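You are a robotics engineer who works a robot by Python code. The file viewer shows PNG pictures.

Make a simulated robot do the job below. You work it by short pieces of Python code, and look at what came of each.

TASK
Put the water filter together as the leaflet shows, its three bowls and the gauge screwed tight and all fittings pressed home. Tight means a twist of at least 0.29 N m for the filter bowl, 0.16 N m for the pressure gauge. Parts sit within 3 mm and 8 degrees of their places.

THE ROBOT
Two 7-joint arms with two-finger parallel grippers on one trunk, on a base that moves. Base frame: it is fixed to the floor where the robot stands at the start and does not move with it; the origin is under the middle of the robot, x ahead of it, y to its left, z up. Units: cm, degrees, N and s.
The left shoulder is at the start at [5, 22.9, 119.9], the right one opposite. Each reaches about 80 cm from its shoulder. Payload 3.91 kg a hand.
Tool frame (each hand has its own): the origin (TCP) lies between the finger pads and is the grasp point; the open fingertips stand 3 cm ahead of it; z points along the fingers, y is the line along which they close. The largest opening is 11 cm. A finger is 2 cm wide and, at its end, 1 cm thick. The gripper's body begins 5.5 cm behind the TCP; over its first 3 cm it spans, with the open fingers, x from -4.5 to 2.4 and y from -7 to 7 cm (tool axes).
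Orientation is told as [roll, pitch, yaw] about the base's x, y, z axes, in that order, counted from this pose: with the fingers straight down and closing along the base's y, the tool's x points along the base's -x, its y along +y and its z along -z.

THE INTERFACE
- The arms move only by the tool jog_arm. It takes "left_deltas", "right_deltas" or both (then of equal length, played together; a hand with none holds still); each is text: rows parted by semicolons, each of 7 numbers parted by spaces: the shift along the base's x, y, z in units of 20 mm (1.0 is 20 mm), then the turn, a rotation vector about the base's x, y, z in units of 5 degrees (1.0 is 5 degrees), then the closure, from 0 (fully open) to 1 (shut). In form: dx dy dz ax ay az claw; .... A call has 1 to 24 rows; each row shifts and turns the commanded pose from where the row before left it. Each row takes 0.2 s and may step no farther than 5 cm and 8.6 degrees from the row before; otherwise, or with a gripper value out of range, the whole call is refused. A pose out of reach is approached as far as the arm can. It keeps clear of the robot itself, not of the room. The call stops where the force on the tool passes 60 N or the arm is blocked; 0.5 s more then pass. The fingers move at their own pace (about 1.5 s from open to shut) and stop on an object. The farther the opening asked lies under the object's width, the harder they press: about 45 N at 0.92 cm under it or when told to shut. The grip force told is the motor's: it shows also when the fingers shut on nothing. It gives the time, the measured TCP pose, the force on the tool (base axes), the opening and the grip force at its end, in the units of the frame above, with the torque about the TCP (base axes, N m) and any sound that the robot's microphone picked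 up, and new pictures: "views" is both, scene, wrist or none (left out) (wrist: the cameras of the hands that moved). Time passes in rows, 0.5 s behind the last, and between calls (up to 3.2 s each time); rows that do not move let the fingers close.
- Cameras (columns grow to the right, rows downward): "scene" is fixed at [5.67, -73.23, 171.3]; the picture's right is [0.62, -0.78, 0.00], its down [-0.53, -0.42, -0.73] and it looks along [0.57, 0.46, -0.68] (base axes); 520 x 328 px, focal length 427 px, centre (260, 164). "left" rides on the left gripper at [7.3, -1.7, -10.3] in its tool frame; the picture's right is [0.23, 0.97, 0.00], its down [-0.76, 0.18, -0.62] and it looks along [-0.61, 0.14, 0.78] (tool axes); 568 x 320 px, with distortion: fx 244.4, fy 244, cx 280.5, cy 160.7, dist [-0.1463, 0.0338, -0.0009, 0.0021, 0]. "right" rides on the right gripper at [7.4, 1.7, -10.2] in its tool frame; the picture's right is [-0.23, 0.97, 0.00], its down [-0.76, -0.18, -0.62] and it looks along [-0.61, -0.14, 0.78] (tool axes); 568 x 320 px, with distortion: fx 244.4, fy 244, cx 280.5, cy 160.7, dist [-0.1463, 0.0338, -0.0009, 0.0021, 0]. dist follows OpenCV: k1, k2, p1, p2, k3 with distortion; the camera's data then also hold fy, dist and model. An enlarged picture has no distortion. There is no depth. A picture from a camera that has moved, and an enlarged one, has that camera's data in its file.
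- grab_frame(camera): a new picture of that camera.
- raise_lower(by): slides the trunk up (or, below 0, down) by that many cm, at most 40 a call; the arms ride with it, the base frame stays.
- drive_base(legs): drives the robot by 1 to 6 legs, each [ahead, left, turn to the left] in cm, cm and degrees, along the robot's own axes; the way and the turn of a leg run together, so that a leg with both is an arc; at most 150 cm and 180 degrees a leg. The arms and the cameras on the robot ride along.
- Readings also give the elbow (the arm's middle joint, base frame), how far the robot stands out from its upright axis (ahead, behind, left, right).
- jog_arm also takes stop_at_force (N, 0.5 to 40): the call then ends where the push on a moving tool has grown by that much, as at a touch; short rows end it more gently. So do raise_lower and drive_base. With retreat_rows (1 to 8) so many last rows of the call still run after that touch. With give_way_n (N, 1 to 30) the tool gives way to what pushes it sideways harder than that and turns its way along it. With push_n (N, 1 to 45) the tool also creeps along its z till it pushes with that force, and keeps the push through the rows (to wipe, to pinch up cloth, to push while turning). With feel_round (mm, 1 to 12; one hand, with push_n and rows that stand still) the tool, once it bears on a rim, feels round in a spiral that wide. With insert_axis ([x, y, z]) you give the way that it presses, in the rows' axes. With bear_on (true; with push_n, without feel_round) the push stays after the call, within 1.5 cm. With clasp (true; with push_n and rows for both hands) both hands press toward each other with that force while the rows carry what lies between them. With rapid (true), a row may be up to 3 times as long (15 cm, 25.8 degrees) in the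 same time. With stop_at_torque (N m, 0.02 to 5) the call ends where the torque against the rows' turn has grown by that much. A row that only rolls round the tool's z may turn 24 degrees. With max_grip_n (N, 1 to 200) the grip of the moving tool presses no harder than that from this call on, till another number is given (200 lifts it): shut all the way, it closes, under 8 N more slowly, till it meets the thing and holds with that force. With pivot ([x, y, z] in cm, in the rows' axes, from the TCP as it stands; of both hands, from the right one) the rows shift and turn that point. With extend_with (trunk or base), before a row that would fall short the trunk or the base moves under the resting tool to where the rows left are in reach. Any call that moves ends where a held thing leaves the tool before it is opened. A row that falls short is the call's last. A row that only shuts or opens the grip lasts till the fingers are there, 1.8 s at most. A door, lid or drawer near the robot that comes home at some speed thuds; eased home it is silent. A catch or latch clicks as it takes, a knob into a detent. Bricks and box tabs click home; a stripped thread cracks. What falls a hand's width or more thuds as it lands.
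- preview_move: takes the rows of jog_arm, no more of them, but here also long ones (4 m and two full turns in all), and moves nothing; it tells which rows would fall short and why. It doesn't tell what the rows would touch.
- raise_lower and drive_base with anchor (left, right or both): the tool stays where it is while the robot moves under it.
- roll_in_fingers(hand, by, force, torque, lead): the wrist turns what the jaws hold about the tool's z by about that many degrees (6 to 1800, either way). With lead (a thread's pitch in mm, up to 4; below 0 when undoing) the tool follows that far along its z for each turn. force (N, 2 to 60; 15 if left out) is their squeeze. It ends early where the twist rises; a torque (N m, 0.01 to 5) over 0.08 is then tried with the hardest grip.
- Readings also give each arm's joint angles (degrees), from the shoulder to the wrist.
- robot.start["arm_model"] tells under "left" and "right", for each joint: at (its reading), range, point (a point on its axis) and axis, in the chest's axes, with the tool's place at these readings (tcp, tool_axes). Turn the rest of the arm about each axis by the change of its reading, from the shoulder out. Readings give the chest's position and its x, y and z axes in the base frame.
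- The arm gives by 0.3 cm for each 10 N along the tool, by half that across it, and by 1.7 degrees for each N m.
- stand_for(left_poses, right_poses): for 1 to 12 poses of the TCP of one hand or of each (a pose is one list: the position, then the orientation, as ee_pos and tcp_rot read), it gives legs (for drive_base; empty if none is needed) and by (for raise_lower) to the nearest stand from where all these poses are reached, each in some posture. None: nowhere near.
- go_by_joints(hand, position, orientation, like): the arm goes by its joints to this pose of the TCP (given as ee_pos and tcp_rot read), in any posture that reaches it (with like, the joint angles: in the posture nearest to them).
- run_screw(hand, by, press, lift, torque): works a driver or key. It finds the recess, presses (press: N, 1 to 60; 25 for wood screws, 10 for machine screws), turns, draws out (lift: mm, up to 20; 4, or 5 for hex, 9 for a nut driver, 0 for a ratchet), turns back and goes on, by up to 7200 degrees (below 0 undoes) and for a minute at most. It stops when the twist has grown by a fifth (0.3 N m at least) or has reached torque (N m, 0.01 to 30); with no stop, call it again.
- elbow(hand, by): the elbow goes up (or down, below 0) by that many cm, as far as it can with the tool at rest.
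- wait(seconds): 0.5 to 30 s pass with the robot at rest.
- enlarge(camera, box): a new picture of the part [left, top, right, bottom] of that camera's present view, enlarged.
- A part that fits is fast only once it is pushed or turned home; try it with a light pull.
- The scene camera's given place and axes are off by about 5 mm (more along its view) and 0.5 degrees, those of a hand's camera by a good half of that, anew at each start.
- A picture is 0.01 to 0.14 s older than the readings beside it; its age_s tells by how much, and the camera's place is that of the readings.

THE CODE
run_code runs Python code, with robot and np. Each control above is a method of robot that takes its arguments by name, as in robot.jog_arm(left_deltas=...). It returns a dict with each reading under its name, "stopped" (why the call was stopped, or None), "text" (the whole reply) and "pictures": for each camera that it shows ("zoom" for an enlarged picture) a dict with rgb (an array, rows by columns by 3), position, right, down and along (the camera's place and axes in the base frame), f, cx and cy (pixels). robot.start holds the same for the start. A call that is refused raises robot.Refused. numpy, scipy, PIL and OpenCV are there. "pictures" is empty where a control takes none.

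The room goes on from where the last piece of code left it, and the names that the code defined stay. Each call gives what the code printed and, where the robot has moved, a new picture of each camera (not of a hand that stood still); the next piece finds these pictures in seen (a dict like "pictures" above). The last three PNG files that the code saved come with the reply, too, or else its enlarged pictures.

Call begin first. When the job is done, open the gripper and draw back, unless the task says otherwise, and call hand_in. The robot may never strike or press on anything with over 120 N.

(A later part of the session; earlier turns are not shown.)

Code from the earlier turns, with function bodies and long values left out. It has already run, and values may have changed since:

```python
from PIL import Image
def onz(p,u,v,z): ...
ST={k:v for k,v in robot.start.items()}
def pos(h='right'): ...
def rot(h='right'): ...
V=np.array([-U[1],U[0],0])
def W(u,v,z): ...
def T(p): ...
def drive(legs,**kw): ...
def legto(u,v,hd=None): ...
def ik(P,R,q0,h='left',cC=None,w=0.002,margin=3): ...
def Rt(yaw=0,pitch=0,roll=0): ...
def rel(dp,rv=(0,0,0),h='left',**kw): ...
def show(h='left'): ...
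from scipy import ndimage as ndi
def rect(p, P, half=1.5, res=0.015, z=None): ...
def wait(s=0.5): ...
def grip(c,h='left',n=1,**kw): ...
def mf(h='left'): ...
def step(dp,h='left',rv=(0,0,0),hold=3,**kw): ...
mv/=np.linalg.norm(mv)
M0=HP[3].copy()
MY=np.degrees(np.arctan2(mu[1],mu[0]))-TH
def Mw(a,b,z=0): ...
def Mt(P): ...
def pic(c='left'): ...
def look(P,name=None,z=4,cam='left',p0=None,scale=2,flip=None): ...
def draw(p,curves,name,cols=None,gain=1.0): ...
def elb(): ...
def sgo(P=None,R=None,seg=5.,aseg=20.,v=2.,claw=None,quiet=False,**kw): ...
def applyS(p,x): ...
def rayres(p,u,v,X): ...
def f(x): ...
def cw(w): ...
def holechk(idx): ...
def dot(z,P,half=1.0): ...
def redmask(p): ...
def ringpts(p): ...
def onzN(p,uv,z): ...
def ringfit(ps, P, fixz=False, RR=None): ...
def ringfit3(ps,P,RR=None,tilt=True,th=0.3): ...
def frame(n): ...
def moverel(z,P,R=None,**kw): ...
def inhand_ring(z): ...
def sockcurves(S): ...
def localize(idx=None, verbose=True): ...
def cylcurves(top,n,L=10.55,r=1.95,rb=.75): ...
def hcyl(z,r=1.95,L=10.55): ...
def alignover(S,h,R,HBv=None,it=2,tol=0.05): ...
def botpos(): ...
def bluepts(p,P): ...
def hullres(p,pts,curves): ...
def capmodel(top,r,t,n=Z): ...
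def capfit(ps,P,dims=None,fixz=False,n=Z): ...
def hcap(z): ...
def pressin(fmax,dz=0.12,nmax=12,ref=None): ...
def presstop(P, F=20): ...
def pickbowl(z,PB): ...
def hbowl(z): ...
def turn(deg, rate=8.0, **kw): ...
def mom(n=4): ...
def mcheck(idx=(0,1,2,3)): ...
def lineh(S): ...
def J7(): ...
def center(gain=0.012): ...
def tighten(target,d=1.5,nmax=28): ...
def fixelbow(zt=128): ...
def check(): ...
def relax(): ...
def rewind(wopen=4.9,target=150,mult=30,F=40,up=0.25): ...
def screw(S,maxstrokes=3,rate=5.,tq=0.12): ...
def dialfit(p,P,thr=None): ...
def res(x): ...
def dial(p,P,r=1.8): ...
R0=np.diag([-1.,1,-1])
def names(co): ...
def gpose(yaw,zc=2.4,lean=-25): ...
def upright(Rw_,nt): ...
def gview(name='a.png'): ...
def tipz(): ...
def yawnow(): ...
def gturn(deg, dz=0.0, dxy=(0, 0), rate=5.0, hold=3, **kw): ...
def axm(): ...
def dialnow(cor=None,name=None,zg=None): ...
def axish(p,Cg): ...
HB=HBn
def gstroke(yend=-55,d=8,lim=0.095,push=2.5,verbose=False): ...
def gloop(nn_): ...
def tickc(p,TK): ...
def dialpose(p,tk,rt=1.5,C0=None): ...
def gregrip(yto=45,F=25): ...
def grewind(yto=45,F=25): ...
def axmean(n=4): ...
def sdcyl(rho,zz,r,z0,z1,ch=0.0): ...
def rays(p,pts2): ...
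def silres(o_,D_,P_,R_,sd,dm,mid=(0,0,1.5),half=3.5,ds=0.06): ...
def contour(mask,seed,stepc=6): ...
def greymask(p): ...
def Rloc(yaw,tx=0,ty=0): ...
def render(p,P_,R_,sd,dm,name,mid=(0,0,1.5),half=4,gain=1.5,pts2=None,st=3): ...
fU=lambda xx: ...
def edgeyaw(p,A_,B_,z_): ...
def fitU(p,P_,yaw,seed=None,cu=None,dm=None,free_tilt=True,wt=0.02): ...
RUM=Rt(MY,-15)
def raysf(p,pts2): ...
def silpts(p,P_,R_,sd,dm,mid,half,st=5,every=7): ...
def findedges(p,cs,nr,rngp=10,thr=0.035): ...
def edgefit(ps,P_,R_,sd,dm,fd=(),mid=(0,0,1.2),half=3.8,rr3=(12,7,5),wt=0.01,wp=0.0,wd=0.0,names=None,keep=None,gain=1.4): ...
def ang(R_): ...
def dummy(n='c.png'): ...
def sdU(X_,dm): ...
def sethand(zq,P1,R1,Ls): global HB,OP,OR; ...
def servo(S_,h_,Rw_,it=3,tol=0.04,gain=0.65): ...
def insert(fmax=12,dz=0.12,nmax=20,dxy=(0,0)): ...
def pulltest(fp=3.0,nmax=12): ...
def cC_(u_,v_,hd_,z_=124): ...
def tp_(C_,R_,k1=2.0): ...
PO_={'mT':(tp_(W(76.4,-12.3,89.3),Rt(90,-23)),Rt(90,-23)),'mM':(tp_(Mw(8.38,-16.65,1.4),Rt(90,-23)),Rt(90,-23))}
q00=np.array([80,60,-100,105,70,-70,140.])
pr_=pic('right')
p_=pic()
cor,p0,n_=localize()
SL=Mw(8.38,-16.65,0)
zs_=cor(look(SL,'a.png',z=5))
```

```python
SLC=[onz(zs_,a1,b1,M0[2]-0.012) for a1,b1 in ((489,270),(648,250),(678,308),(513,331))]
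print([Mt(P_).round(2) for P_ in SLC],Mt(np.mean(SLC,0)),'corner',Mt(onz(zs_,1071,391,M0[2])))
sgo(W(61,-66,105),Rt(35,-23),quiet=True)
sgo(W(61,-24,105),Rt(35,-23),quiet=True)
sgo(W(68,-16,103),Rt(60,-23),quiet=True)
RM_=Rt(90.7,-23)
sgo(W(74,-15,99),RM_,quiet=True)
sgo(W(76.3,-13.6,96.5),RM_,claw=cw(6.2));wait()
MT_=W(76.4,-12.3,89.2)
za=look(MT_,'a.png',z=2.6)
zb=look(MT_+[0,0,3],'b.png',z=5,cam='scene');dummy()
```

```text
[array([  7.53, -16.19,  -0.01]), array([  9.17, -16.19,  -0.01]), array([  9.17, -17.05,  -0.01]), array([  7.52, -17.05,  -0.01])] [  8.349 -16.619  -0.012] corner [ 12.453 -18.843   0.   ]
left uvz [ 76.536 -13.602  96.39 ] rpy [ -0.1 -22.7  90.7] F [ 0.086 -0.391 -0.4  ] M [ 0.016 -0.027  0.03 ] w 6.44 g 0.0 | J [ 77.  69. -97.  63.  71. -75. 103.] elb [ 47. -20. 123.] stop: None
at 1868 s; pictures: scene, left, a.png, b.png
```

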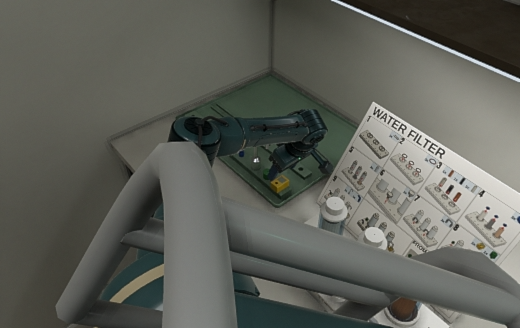

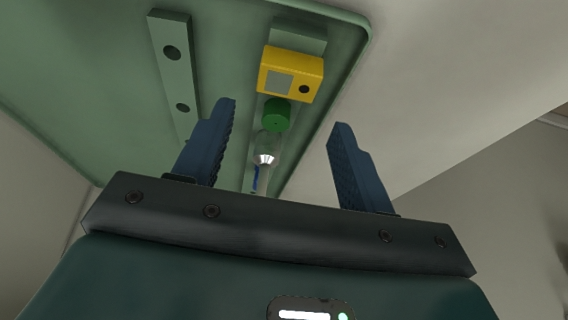

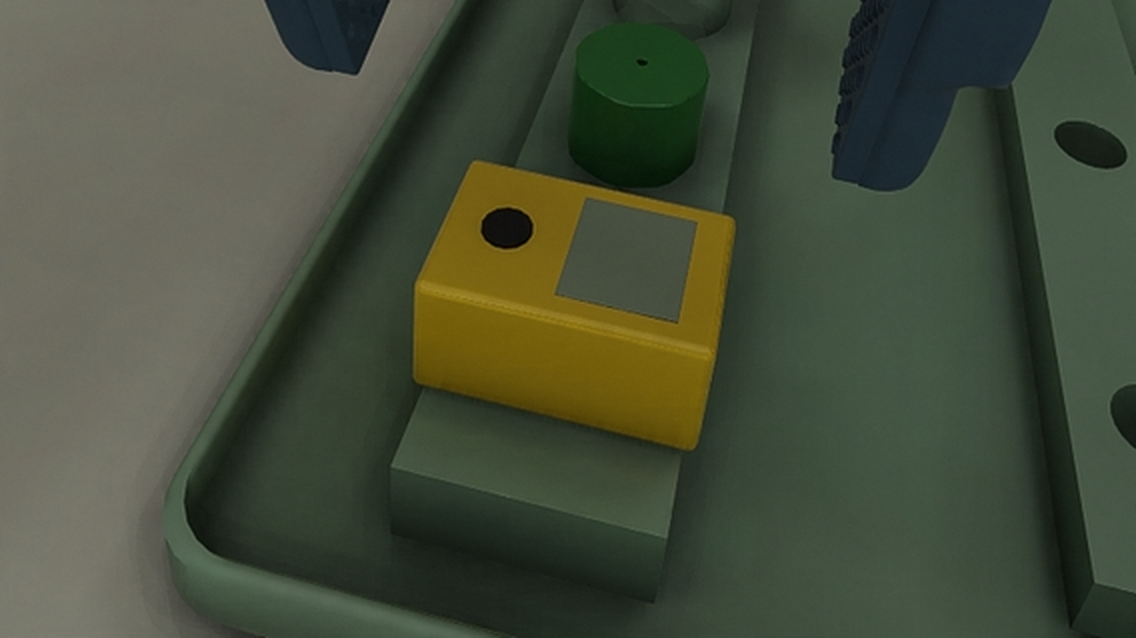

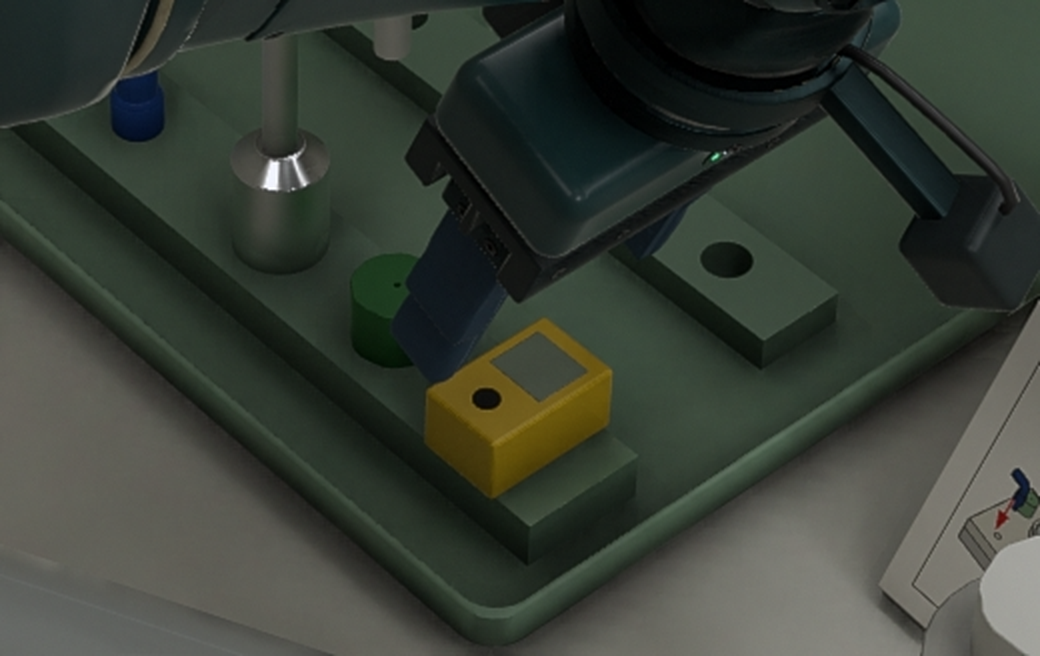

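```python
def sdbox(X_,c_1,hs,rr=0.0):
    q1=abs(X_-np.array(c_1))-(np.array(hs)-rr);return np.linalg.norm(np.maximum(q1,0),axis=-1)+np.minimum(q1.max(-1),0)-rr
def sdM(X_,dm):
    lx,ly,lz,rr,Ls,sx,sy=dm[:7]
    d=sdbox(X_,(0,0,lz/2),(lx/2,ly/2,lz/2),rr)
    if Ls>0: d=np.minimum(d,sdbox(X_,(0,0,-Ls/2+.1),(sx/2,sy/2,Ls/2+.1),0.03))
    return d
A_,B_=onz(za,416,385,87.87),onz(za,695,451,87.87);print(T(A_),T(B_),np.linalg.norm(A_-B_))
MD=[4.4,2.8,2.2,0.15,0,1.5,0.75]
P1,R1,MD1=edgefit(za,(A_+B_)/2+1.4*V,Rloc(0.6),sdM,MD,fd=(0,1,2,3),rr3=(20,10,6,4),wt=0.05,wp=0.3,wd=0.05,names=['a.png'],half=3.2);print(T(P1),ang(R1))
render(zb,P1,R1,sdM,MD1,'b.png');dummy()
```

```text
[ 74.375 -13.524  87.87 ] [ 78.689 -13.429  87.87 ] 4.315100196904603
fit: n [139] med res 0.004 dims [4.329 2.841 2.247 0.188 0.    1.5   0.75 ]
[ 76.488 -12.136  87.851] [ 0.066 -0.004  0.474]
at 1868 s; pictures: a.png, b.png
```

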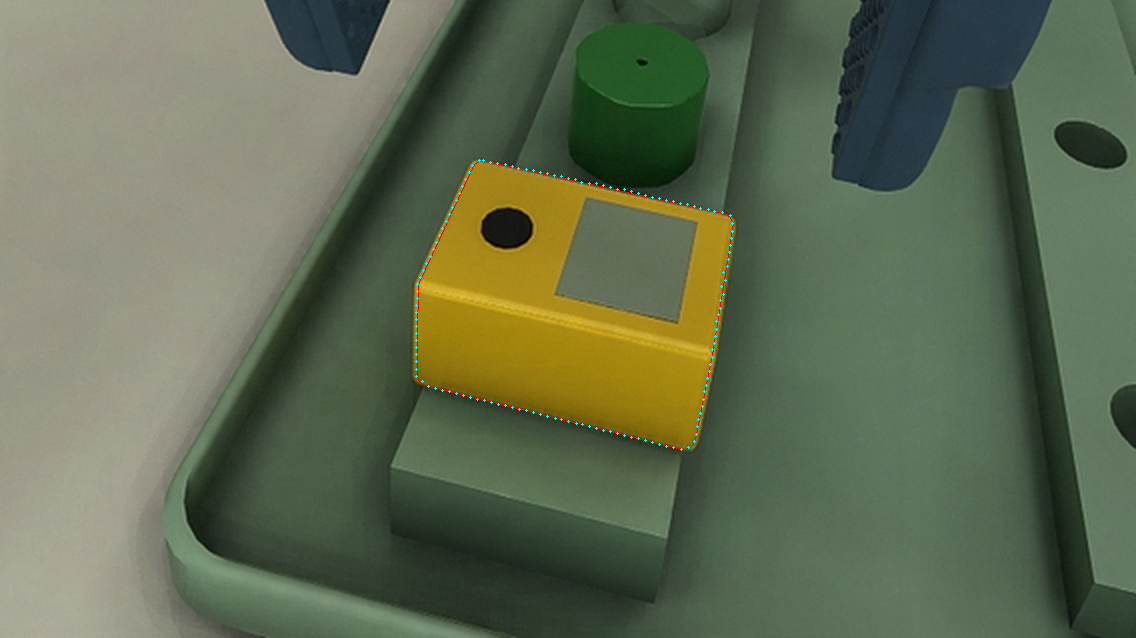

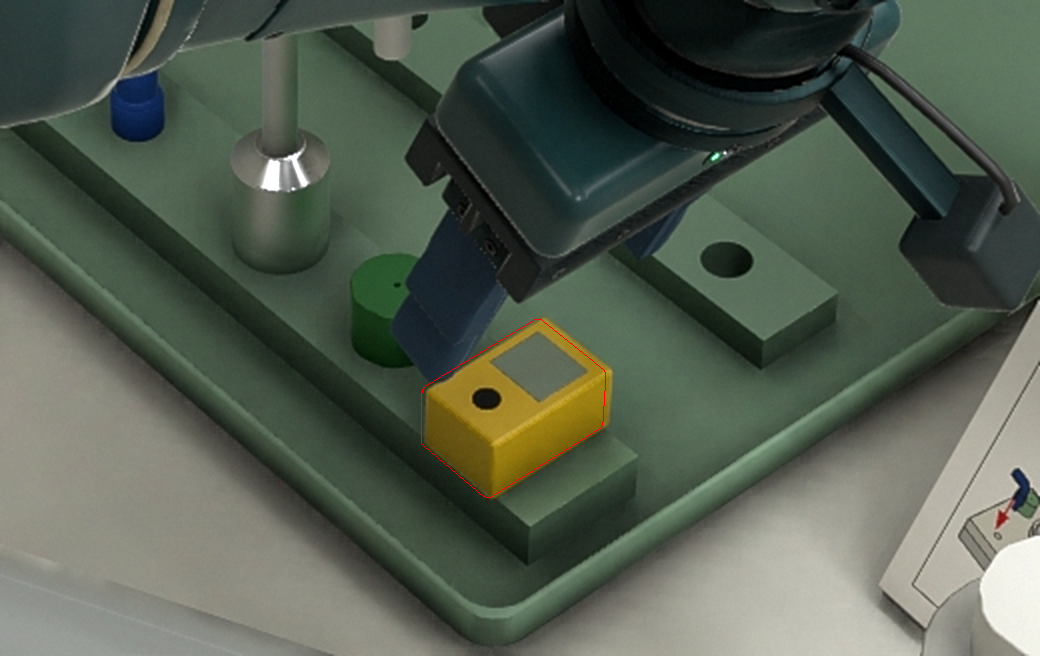

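```python
MD=list(MD1);MP=P1.copy()
RM_=Rt(90.5,-23)
PM=MP+[0,0,1.42]-RM_@np.array([0,0,2.3])
moverel(za,PM+[0,0,2.6],RM_,n=3,claw=cw(5.8));wait()
za=look(MP+[0,0,1],None,z=2.4)
P1,R1,_=edgefit(za,MP,Rloc(0.5),sdM,MD,rr3=(20,10,5),wt=0.05,half=3.2);print(T(P1),ang(R1))
PM=P1+[0,0,1.42]-RM_@np.array([0,0,2.3]);e_=PM-za['tp'];print(T(e_))
rel([e_[0]*.7,e_[1]*.7,0],n=1);rel([0,0,e_[2]],n=6,stop_at_force=4);wait();show()
za=look(MP+[0,0,1],None,z=2.2)
P1,R1,_=edgefit(za,P1,R1,sdM,MD,rr3=(20,10,5),wt=0.05,half=3.2,names=['a.png'])
lo_=za['tR'].T@(P1+[0,0,1.42]-za['tp']);print('in tool',lo_,ang(R1))
if np.linalg.norm(lo_-[0,0,2.3])<0.45:
    if abs(lo_[1])>0.08: rel(za['tR'][:,1]*lo_[1]*0.7,n=1)
    grip(1.0,n=2,max_grip_n=22);step([0,0,0]);show();print(mf())
    if 4.0<ST['left_width']<4.5:
        rel([0,0,1.5],n=6,stop_at_force=10);show();rel(W(0,-0.5,3.5),n=4);wait();show()
        zq=look(pos('left')+rot('left')@np.array([1,0,4]),'b.png',z=1.9)
dummy()
```

```text
fit: n [142] med res 0.004 dims [4.329 2.841 2.247 0.188 0.    1.5   0.75 ]
[ 76.597 -12.197  87.983] [-0.278  0.241  0.491]
[-0.059 -0.033 -2.569]
left uvz [ 76.484 -13.225  91.41 ] rpy [  0.2 -22.9  90.1] F [ 0.238 -0.152  0.3  ] M [-0.005 -0.022 -0.04 ] w 5.78 g 0.0 | J [ 70.  65. -97.  56.  72. -68. 102.] elb [ 49. -21. 121.] stop: None
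fit: n [141] med res 0.004 dims [4.329 2.841 2.247 0.188 0.    1.5   0.75 ]
in tool [-0.124 -0.031  2.173] [-0.917  0.039  0.703]
left uvz [ 76.492 -13.213  91.43 ] rpy [  0.2 -22.9  90.1] F [ 0.283  0.574 -0.3  ] M [-0.025 -0.026 -0.01 ] w 4.32 g 18.9 | J [ 70.  65. -97.  56.  72. -68. 102.] elb [ 49. -21. 121.] stop: None
[-0.085 -0.264  0.06 ]
left uvz [ 76.466 -13.096  92.84 ] rpy [  0.2 -22.9  90.1] F [ 0.186  0.553 -0.7  ] M [ 0.005  0.022 -0.01 ] w 4.32 g 19.2 | J [ 72.  67. -96.  58.  72. -70. 102.] elb [ 49. -21. 122.] stop: None
left uvz [ 76.426 -13.565  96.31 ] rpy [  0.3 -23.   90. ] F [ 0.053 -0.705 -1.   ] M [0.   0.   0.04] w 4.32 g 18.6 | J [ 76.  69. -94.  63.  70. -75. 102.] elb [ 48. -20. 123.] stop: None
at 1877 s; pictures: scene, left, a.png, b.png
```

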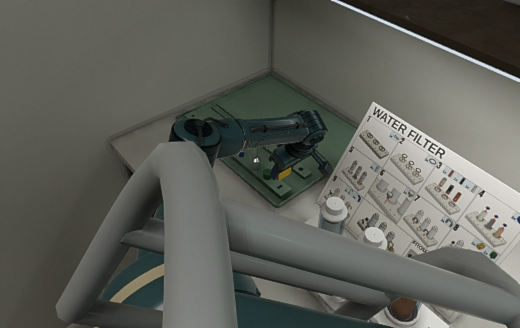

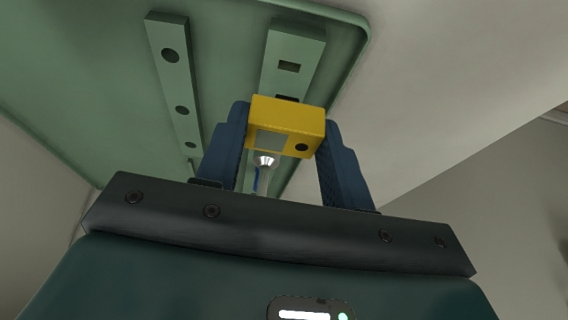

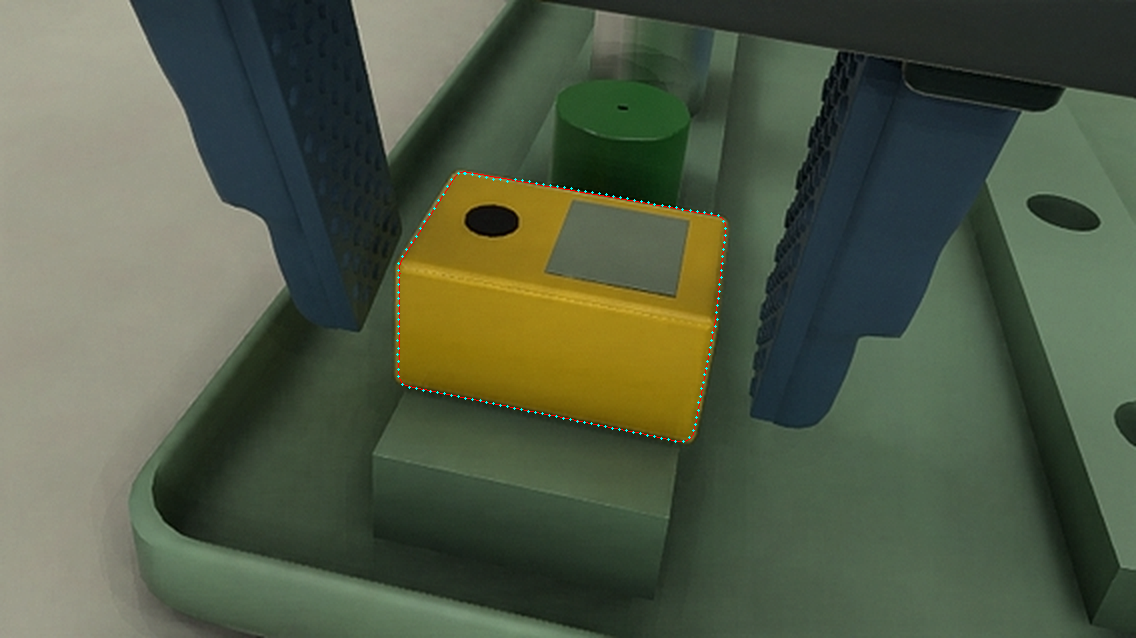

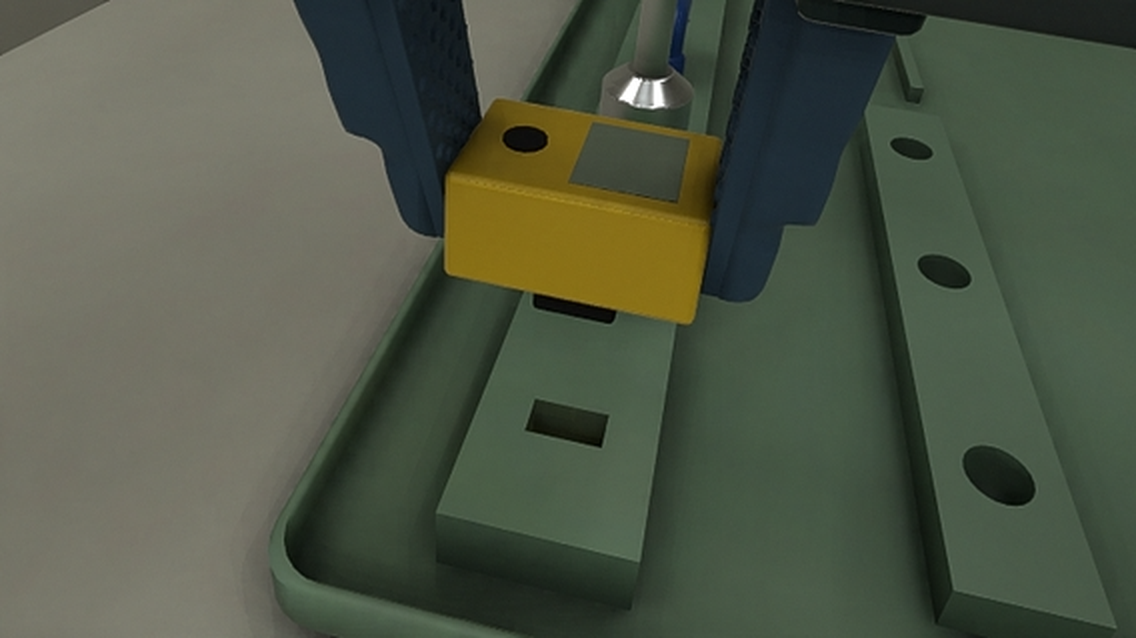

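```python
sl_=[onz(zq,a1,b1,87.87) for a1,b1 in ((535,399),(608,414),(603,446),(526,429))];print([T(P_).round(2) for P_ in sl_],T(np.mean(sl_,0)))
Pi_=za['tR'].T@(P1-za['tp']);Pi_[1]=0;Ri_=za['tR'].T@Rloc(0.3)
MDh=MD[:4]+[1.2,1.55,0.78]
P1,R1,MD1=edgefit(zq,zq['tp']+zq['tR']@Pi_,zq['tR']@Ri_,sdM,MDh,fd=(4,5),rr3=(12,8,5),wt=0.05,wd=0.02,half=3.2,mid=(0,0,.8),names=['a.png'])
print(Pi_,zq['tR'].T@(P1-zq['tp']),ang(R1));MDh=list(MD1);sethand(zq,P1,R1,MDh[4])
sgo(W(74,-15,100),RM_,quiet=True)
sgo(W(68,-16,103),Rt(60,-23),quiet=True)
sgo(W(61,-24,105),Rt(35,-23),quiet=True)
sgo(W(61,-66,105),Rt(35,-23),quiet=True)
sgo(W(66,-68,102),Rt(60,-23),quiet=True)
RW=Rloc(MY)@OR.T;print(ang(RW@R0))
sgo(W(71,-67,99),RW)
sgo(SL+W(0,-1.0,3.0)-RW@HB,RW);wait()
zq=look(pos('left')+rot('left')@np.array([1,0,4]),'b.png',z=1.9);dummy()
```

```text
[array([ 75.64, -11.75,  87.87]), array([ 77.3 , -11.7 ,  87.87]), array([ 77.36, -12.54,  87.87]), array([ 75.67, -12.57,  87.87])] [ 76.493 -12.14   87.87 ]
fit: n [119] med res 0.009 dims [4.329 2.841 2.247 0.188 1.153 1.524 0.78 ]
[0.429 0.    3.481] [ 0.456 -0.009  3.496] [-2.371 -0.056  1.299]
[  0.373 -25.342  88.309]
left uvz [ 70.934 -67.011  98.89 ] rpy [  0.3 -25.2  88.7] F [ 0.076  0.119 -0.6  ] M [ 0.015  0.024 -0.01 ] w 4.32 g 19.2 | J [  80.   12.  -95.   72.   75. -104.  162.] elb [ 61. -48. 121.] stop: None
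left uvz [ 72.019 -63.936  97.1  ] rpy [  0.1 -25.4  88.3] F [ 0.414  0.91  -0.2  ] M [-0.006  0.029 -0.01 ] w 4.32 g 18.7 | J [  78.   16.  -96.   73.   73. -102.  159.] elb [ 60. -45. 121.] stop: None
at 1897 s; pictures: scene, left, a.png, b.png
```

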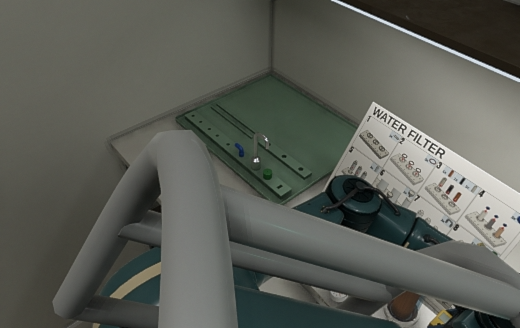

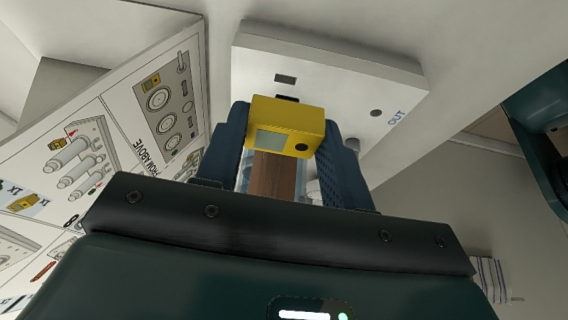

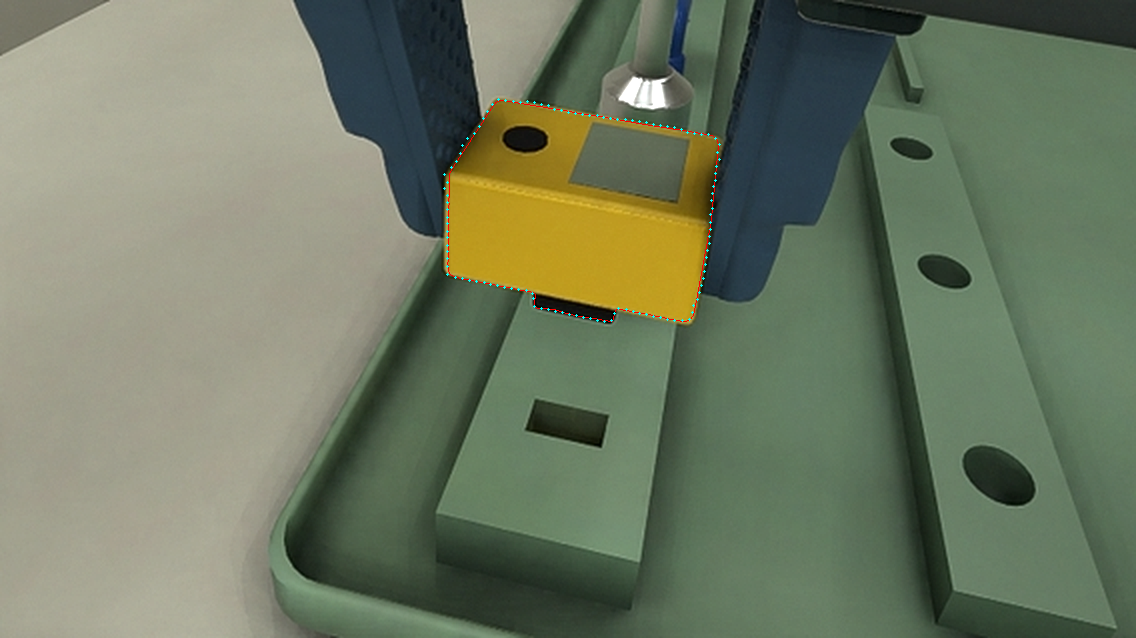

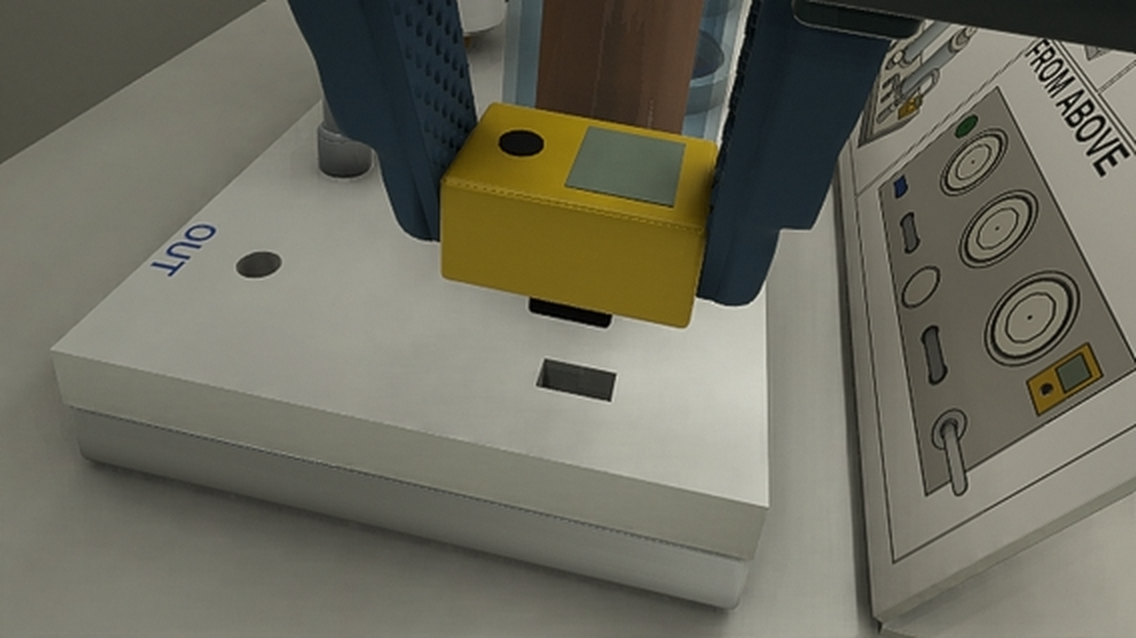

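```python
OR=Rt(90,-22.9,0).T@Rloc(0);OP=np.array([0.43,0,3.48]);HB=OP+OR@np.array([0,0,-1.2])
RW=Rloc(MY)@OR.T
SL=np.mean(SLC,0)
cor,p0=servo(SL+W(0,-1.35,0),0.9,RW,it=1)
rel([0,0,-1.4],n=14,stop_at_force=2)
for i_ in range(5):
    step([0,0,-0.05],hold=4);print(mf())
    if mf()[2]>1.2:break
cor,p0,n_=localize();tipw=p0['tp']+p0['tR']@HB;print('tab by model',Mt(tipw),ang(p0['tR']@OR));show()
zt_=cor(look(tipw+[0,0,0.3],None,z=5))
def rectc(C_,lx,ly,R_=None):
    R_=Rloc(MY) if R_ is None else R_
    cs=np.array([(1,1),(1,-1),(-1,-1),(-1,1),(1,1)])*[lx/2,ly/2]
    return np.vstack([np.linspace(C_+R_@np.r_[a1,0],C_+R_@np.r_[b1,0],8) for a1,b1 in zip(cs[:-1],cs[1:])])
draw(zt_,[rectc(tipw,1.6,0.8),rectc(SL,1.65,0.86)],'a.png',gain=1.5);dummy()
```

```text
n 1 err [ 0.056 -0.212 -2.131] [-2.37   0.481  1.225]
  n 1 err [-0.05   0.014 -0.024] [-0.419 -0.016  0.056]
  >> stopped in row 11 (left hand): the force on the tool changed by as much as was asked; the commanded pose now lies on the row's line, as far along as the tool got
STOPPED: stopped in row 11 (left hand): the force on the tool changed by as much as was asked; the commanded pose now lies on the row's line, as far along as the tool got
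[-0.462  0.892  2.21 ]
loc [6] [-0.113 -0.105 -0.039] [-0.017  0.014  0.031] cost 1.2
tab by model [  8.431 -18.012   0.095] [ 0.522  0.114 -0.453]
left uvz [ 72.324 -64.064  94.24 ] rpy [  0.1 -23.4  89.4] F [0.283 0.574 1.9  ] M [ 0.076  0.027 -0.02 ] w 4.32 g 19.3 | J [ 75.  16. -96.  70.  71. -98. 159.] elb [ 60. -45. 119.] stop: None
at 1903 s; pictures: scene, left, a.png
```

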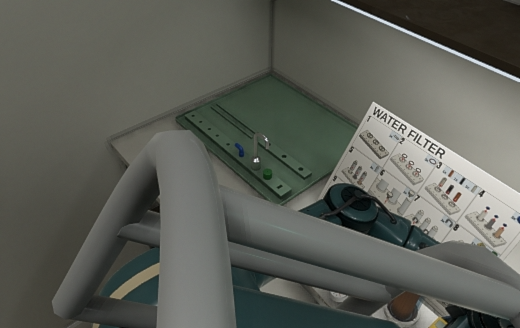

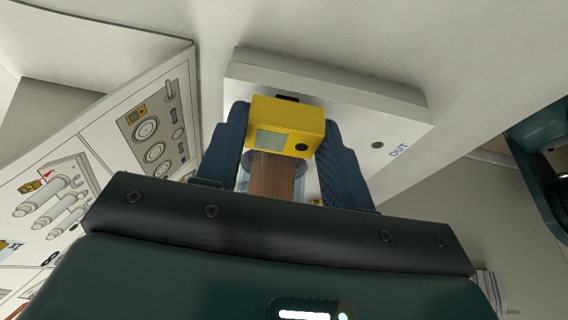

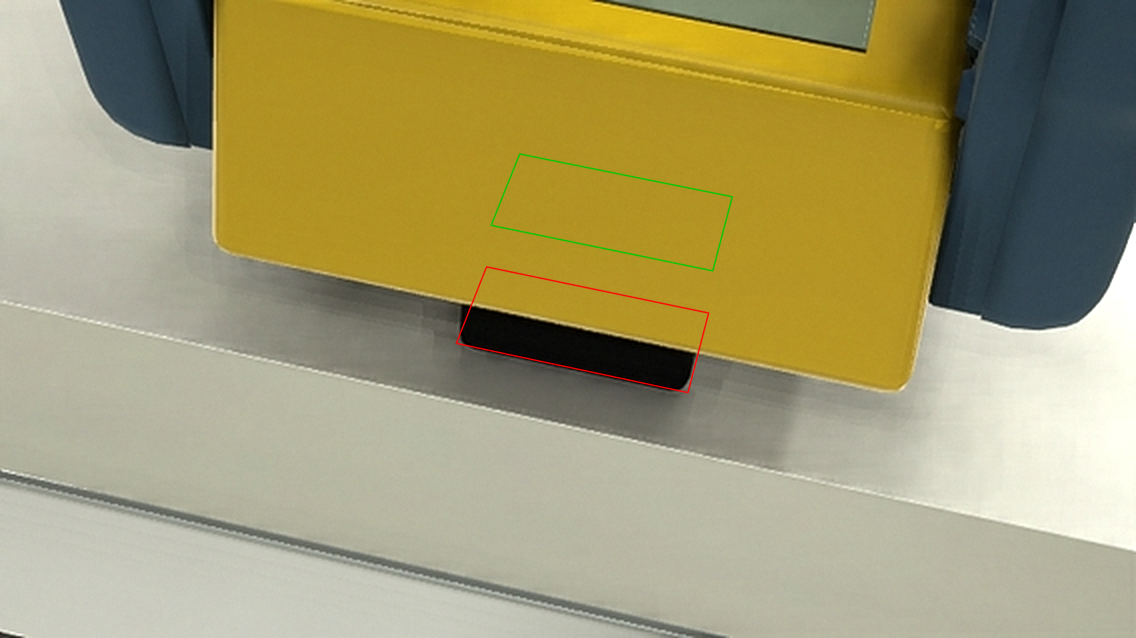

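```python
zp=M0[2]-0.012
print('manifold edge',Mt(onz(zt_,5,302,zp)),Mt(onz(zt_,1130,550,zp)),'in slot picture',Mt(onz(zs_,5,560,zp)),Mt(onz(zs_,1071,391,zp)))
E1,E2=onz(zt_,459,346,zp),onz(zt_,686,393,zp);print('tab edge',Mt(E1),Mt(E2))
tabc=(E1+E2)/2+mv*(0.40-0.06);print('tab centre',Mt(tabc))
HBn=zt_['tR'].T@(tabc-zt_['tp']);print(HB,HBn);HB=HBn
rel([0,0,1.3],n=3)
def slotfind(p):
    img,X_=rect(p,SL,1.6);gg=img.astype(float).mean(2);bg=np.percentile(gg,75)
    lab,n1_=ndi.label(gg<bg*0.62);best=None
    for k1 in range(1,n1_+1):
        m_=ndi.binary_fill_holes(lab==k1);A1=m_.sum()*.015**2
        if 1.1<A1<1.7:
            Q=np.array([Mt(P_) for P_ in X_[m_][::7]]);lo1,hi1=np.percentile(Q,0.5,0),np.percentile(Q,99.5,0)
            best=(X_[m_].mean(0),A1,(hi1-lo1)[:2])
    return best
cor,p0=servo(SL,1.3,RW,it=1)
zt_=cor(look(SL+[0,0,0.6],None,z=5));sf_=slotfind(zt_);tipw=zt_['tp']+zt_['tR']@HB
print('slot',None if sf_ is None else (Mt(sf_[0]),sf_[1:]),'SL',Mt(SL),'tab',Mt(tipw),ang(zt_['tR']@OR))
draw(zt_,[rectc(tipw,1.6,0.8),rectc(SL,1.65,0.86)],'a.png',gain=1.5);dummy();show()
```

```text
manifold edge [  4.568 -18.814  -0.012] [ 12.199 -18.854  -0.012] in slot picture [  2.755 -18.794  -0.012] [ 12.462 -18.832  -0.012]
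tab edge [  7.634 -18.324  -0.012] [  9.213 -18.312  -0.012]
tab centre [  8.424 -17.978  -0.012]
[0.897 0.    4.585] [0.908 0.008 4.698]
  n 1 err [-0.034  1.296  0.091] [-0.429  0.037  0.084]
  n 1 err [0.055 0.084 0.121] [-0.173 -0.386  0.001]
slot (array([  8.44 , -16.619,  -0.012]), (np.float64(1.422), array([1.637, 0.85 ]))) SL [  8.349 -16.619  -0.012] tab [  8.294 -16.704   1.167] [ 0.084  0.415 -0.383]
left uvz [ 72.175 -62.735  95.39 ] rpy [  0.5 -23.1  89.4] F [-0.443  0.619 -0.3  ] M [-0.034  0.013 -0.01 ] w 4.32 g 18.8 | J [ 76.  19. -95.  74.  72. -99. 159.] elb [ 60. -44. 120.] stop: None
at 1905 s; pictures: scene, left, a.png
```

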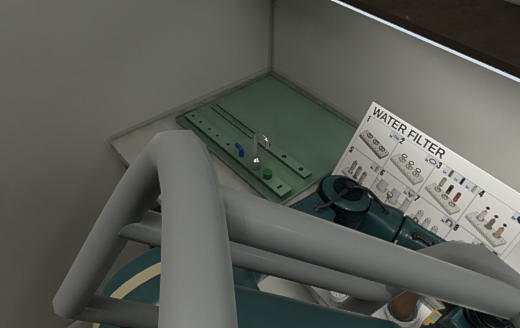

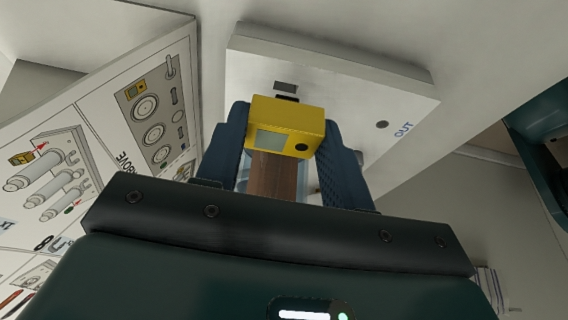

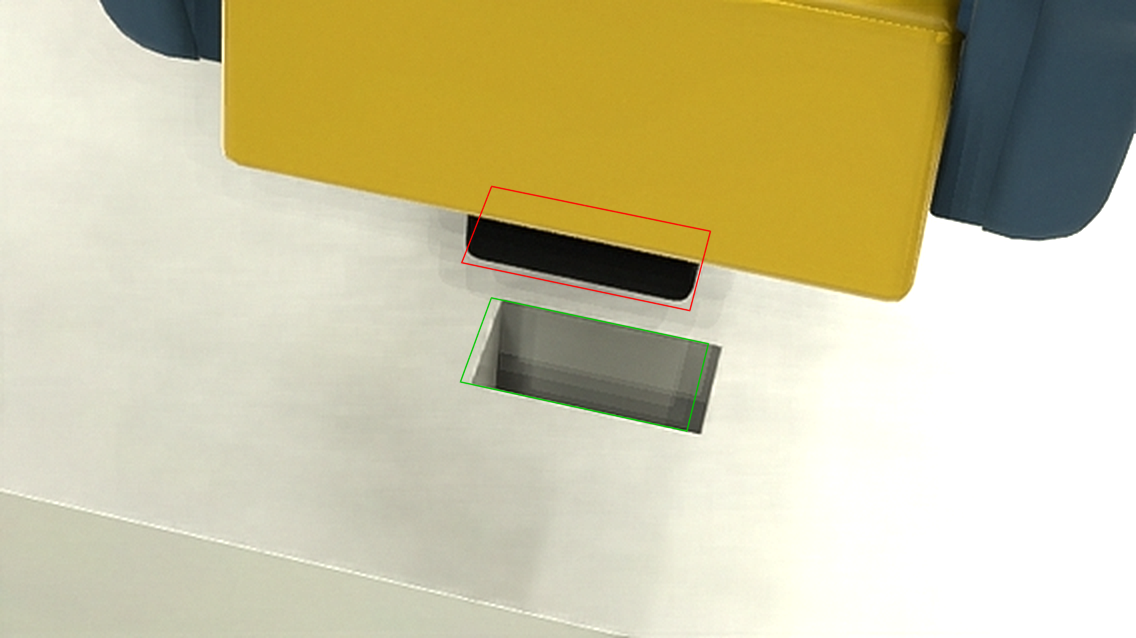

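```python
def slotview(name='a.png'):
    cor,p0,n_=localize(verbose=False)
    zt_=cor(look(SL+[0,0,0.6],None,z=5));sf_=slotfind(zt_);tipw=zt_['tp']+zt_['tR']@HB
    print('slot',None if sf_ is None else Mt(sf_[0]),'tab',Mt(tipw),ang(zt_['tR']@OR))
    draw(zt_,[rectc(tipw,1.6,0.8),rectc(tipw*[1,1,0]+[0,0,zp],1.6,0.8)],name,gain=1.3);dummy();return sf_,tipw
e_=sf_[0]-tipw;rel([e_[0]*.75,e_[1]*.75,0],n=1);wait()
sf_,tipw=slotview()
e_=sf_[0]-tipw;rel([e_[0]*.6,e_[1]*.6,0.45-Mt(tipw)[2]],n=3);wait()
sf2,tipw=slotview('b.png')
```

```text
slot [  8.434 -16.626  -0.012] tab [  8.419 -16.548   1.153] [ 0.055  0.422 -0.417]
slot None tab [  8.478 -16.552   0.559] [-0.332 -0.007 -0.378]
at 1908 s; pictures: scene, left, a.png, b.png
```

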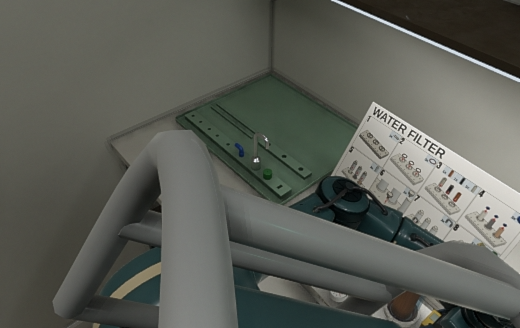

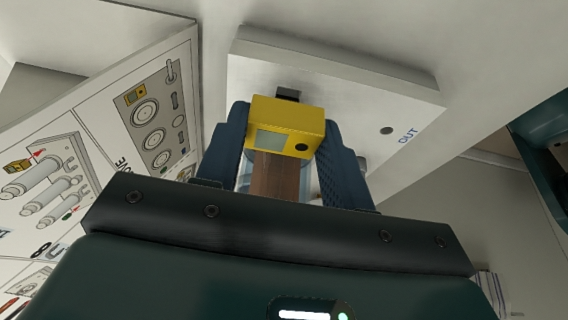

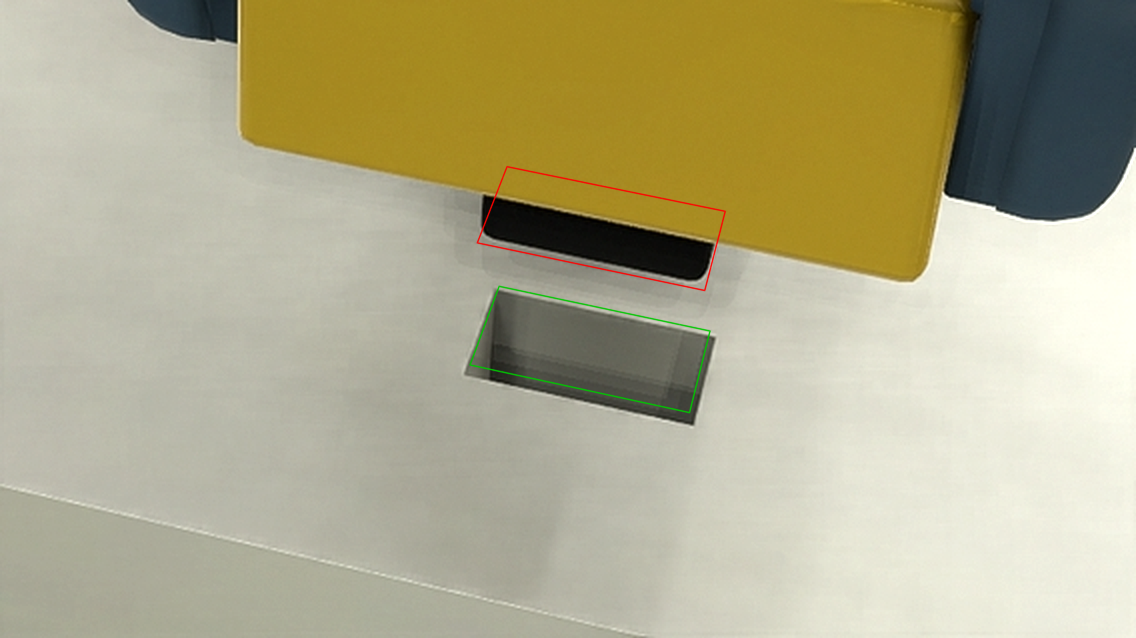

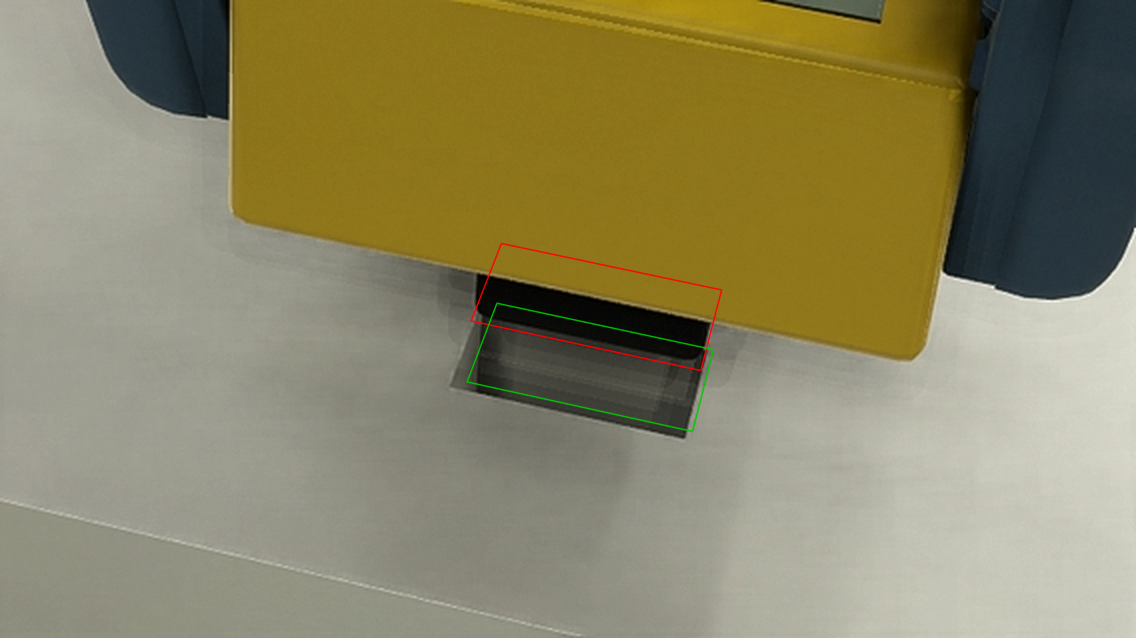

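```python
insert(6,dxy=(-0.055,-0.04),nmax=22)
sf2,tipw=slotview('a.png')
```

```text
tip [  8.49  -16.509   0.404] F [-0.092  0.    -0.35 ] M [-0.02 -0.01  0.01] 
  tip [  8.557 -16.575   0.284] F [-0.226 -0.275 -0.07 ] M [-0.01 -0.01 -0.02] 
  tip [  8.578 -16.622   0.224] F [ 0.065  0.076 -0.15 ] M [-0.01 -0.01 -0.01] 
  tip [  8.513 -16.473   0.124] F [ 0.079 -0.218 -0.45 ] M [0.03 0.01 0.02] 
  tip [  8.56  -16.636   0.034] F [-0.12   0.219 -0.06 ] M [-0.01  0.02  0.02] 
  tip [  8.388 -16.503  -0.214] F [-0.002  0.286  0.08 ] M [ 0.01 -0.01 -0.02] 
  tip [  8.486 -16.489  -0.166] F [ 0.488  0.015 -0.68 ] M [ 0.02 -0.02  0.04] 
  tip [  8.502 -16.516  -0.346] F [-0.05  -0.052 -0.43 ] M [-0.    0.01 -0.02] 
  tip [  8.52  -16.502  -0.386] F [-0.032 -0.089 -0.07 ] M [0.01 0.03 0.04] 
  tip [  8.504 -16.501  -0.381] F [1.007 1.429 0.21 ] M [ 0.05 -0.05 -0.07] 
  tip [  8.621 -16.516  -0.571] F [1.628 2.375 0.8  ] M [ 0.09 -0.03 -0.04] 
  tip [  8.48  -16.62   -0.851] F [1.905 1.627 0.56 ] M [ 0.06 -0.06 -0.04] 
  tip [  8.431 -16.539  -0.881] F [1.587 1.956 1.05 ] M [ 0.1  -0.05 -0.03] 
  tip [  8.523 -16.509  -1.196] F [0.775 0.713 0.26 ] M [ 0.01 -0.05 -0.02] 
  tip [  8.393 -16.578  -1.287] F [ 0.456  0.581 -0.52 ] M [ 0.02 -0.02 -0.01] 
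  >> heard: snap
  tip [  8.532 -16.471  -1.36 ] F [-0.793  1.976  1.23 ] M [0.09 0.06 0.  ] 
  tip [  8.523 -16.481  -1.362] F [0.081 0.888 2.54 ] M [ 0.17  0.04 -0.01] 
  tip [  8.531 -16.473  -1.36 ] F [-0.414  1.322  6.87 ] M [0.13 0.06 0.01] 
slot None tab [  8.421 -16.56   -1.326] [-0.009  0.004 -0.314]
at 1925 s; pictures: scene, left, a.png
```

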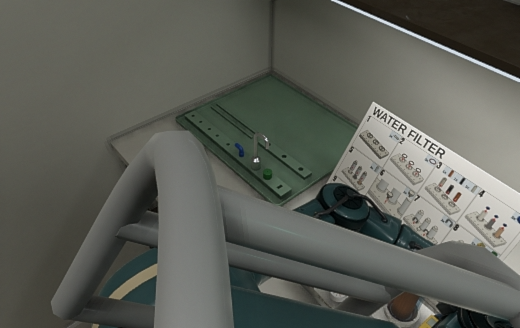

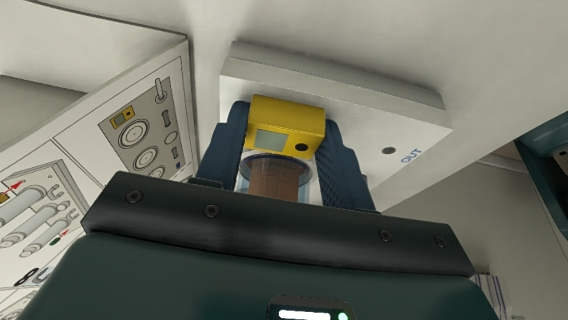

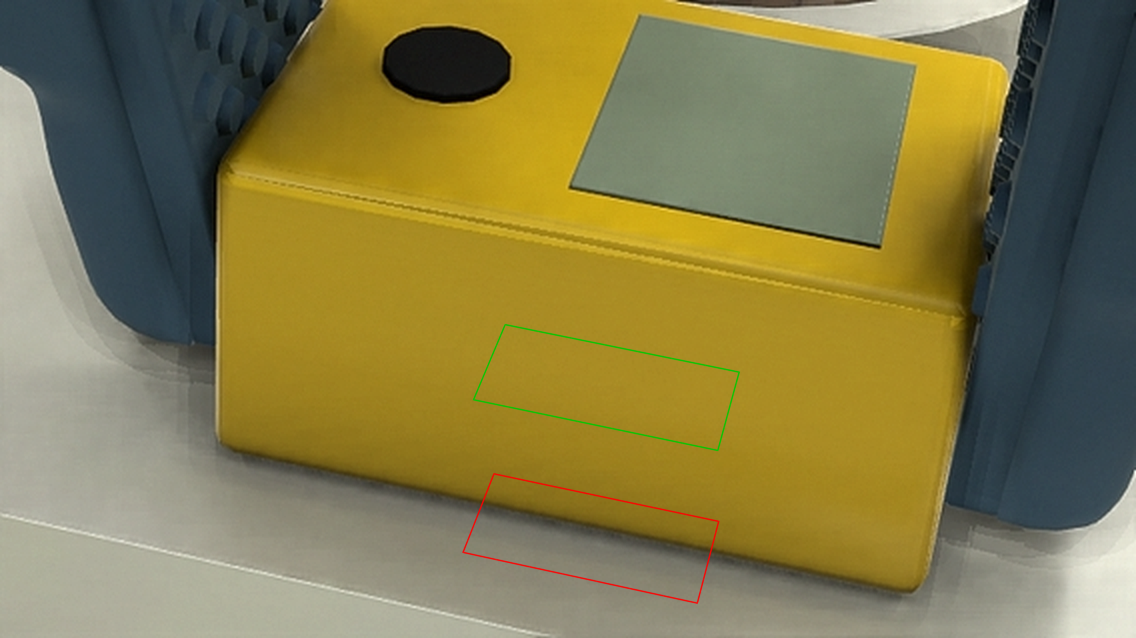

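```python
insert(14,nmax=6)
ok_=pulltest()
if ok_:
    step([0,0,0.1],hold=1);grip(cw(5.6),n=2);rel(W(0,-0.8,4.5),n=6,stop_at_force=5);wait();show()
    cor,p0,n_=localize();zq=cor(look(SL+[0,0,1.2],None,z=2.6))
    P1,R1,_=edgefit(zq,Mw(8.4,-16.6,0),Rloc(MY),sdM,MD,rr3=(10,5),wt=0.05,half=3.2,names=['a.png']);print(Mt(P1),ang(R1))
dummy()
```

```text
tip [  8.531 -16.473  -1.36 ] F [-0.357  1.857  6.71 ] M [0.2  0.06 0.01] 
  tip [  8.535 -16.48   -1.36 ] F [-3.927  2.679 11.29 ] M [0.13 0.1  0.03] 
  tip [  8.523 -16.473  -1.36 ] F [-2.347  1.266 12.75 ] M [0.15 0.08 0.  ] 
  tip [  8.533 -16.483  -1.36 ] F [-2.538  2.043 15.31 ] M [0.13 0.09 0.01] 
  pull -1.36 [-1.324 -1.428  1.77 ]
  pull -1.36 [ 0.619 -3.56   1.31 ]
  pull -1.36 [ 1.894 -2.84  -0.27 ]
  pull -1.36 [ 0.531 -1.388 -0.25 ]
  pull -1.36 [ 2.453 -3.054 -5.2  ]
held [  8.523 -16.489  -1.364] [-0.191  0.542  4.71 ]
left uvz [ 72.014 -63.63   97.25 ] rpy [  0.1 -22.7  89.6] F [ 0.443 -0.619  0.3  ] M [ 0.034 -0.013 -0.02 ] w 5.6 g 0.0 | J [  77.   18.  -92.   74.   71. -102.  159.] elb [ 60. -44. 120.] stop: None
loc [6] [-0.041 -0.069 -0.041] [-0.017  0.006  0.014] cost 0.4
fit: n [140] med res 0.007 dims [4.329 2.841 2.247 0.188 0.    1.5   0.75 ]
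[  8.402 -16.622  -0.032] [-4.454 -0.042 -0.235]
at 1943 s; pictures: scene, left, a.png
```

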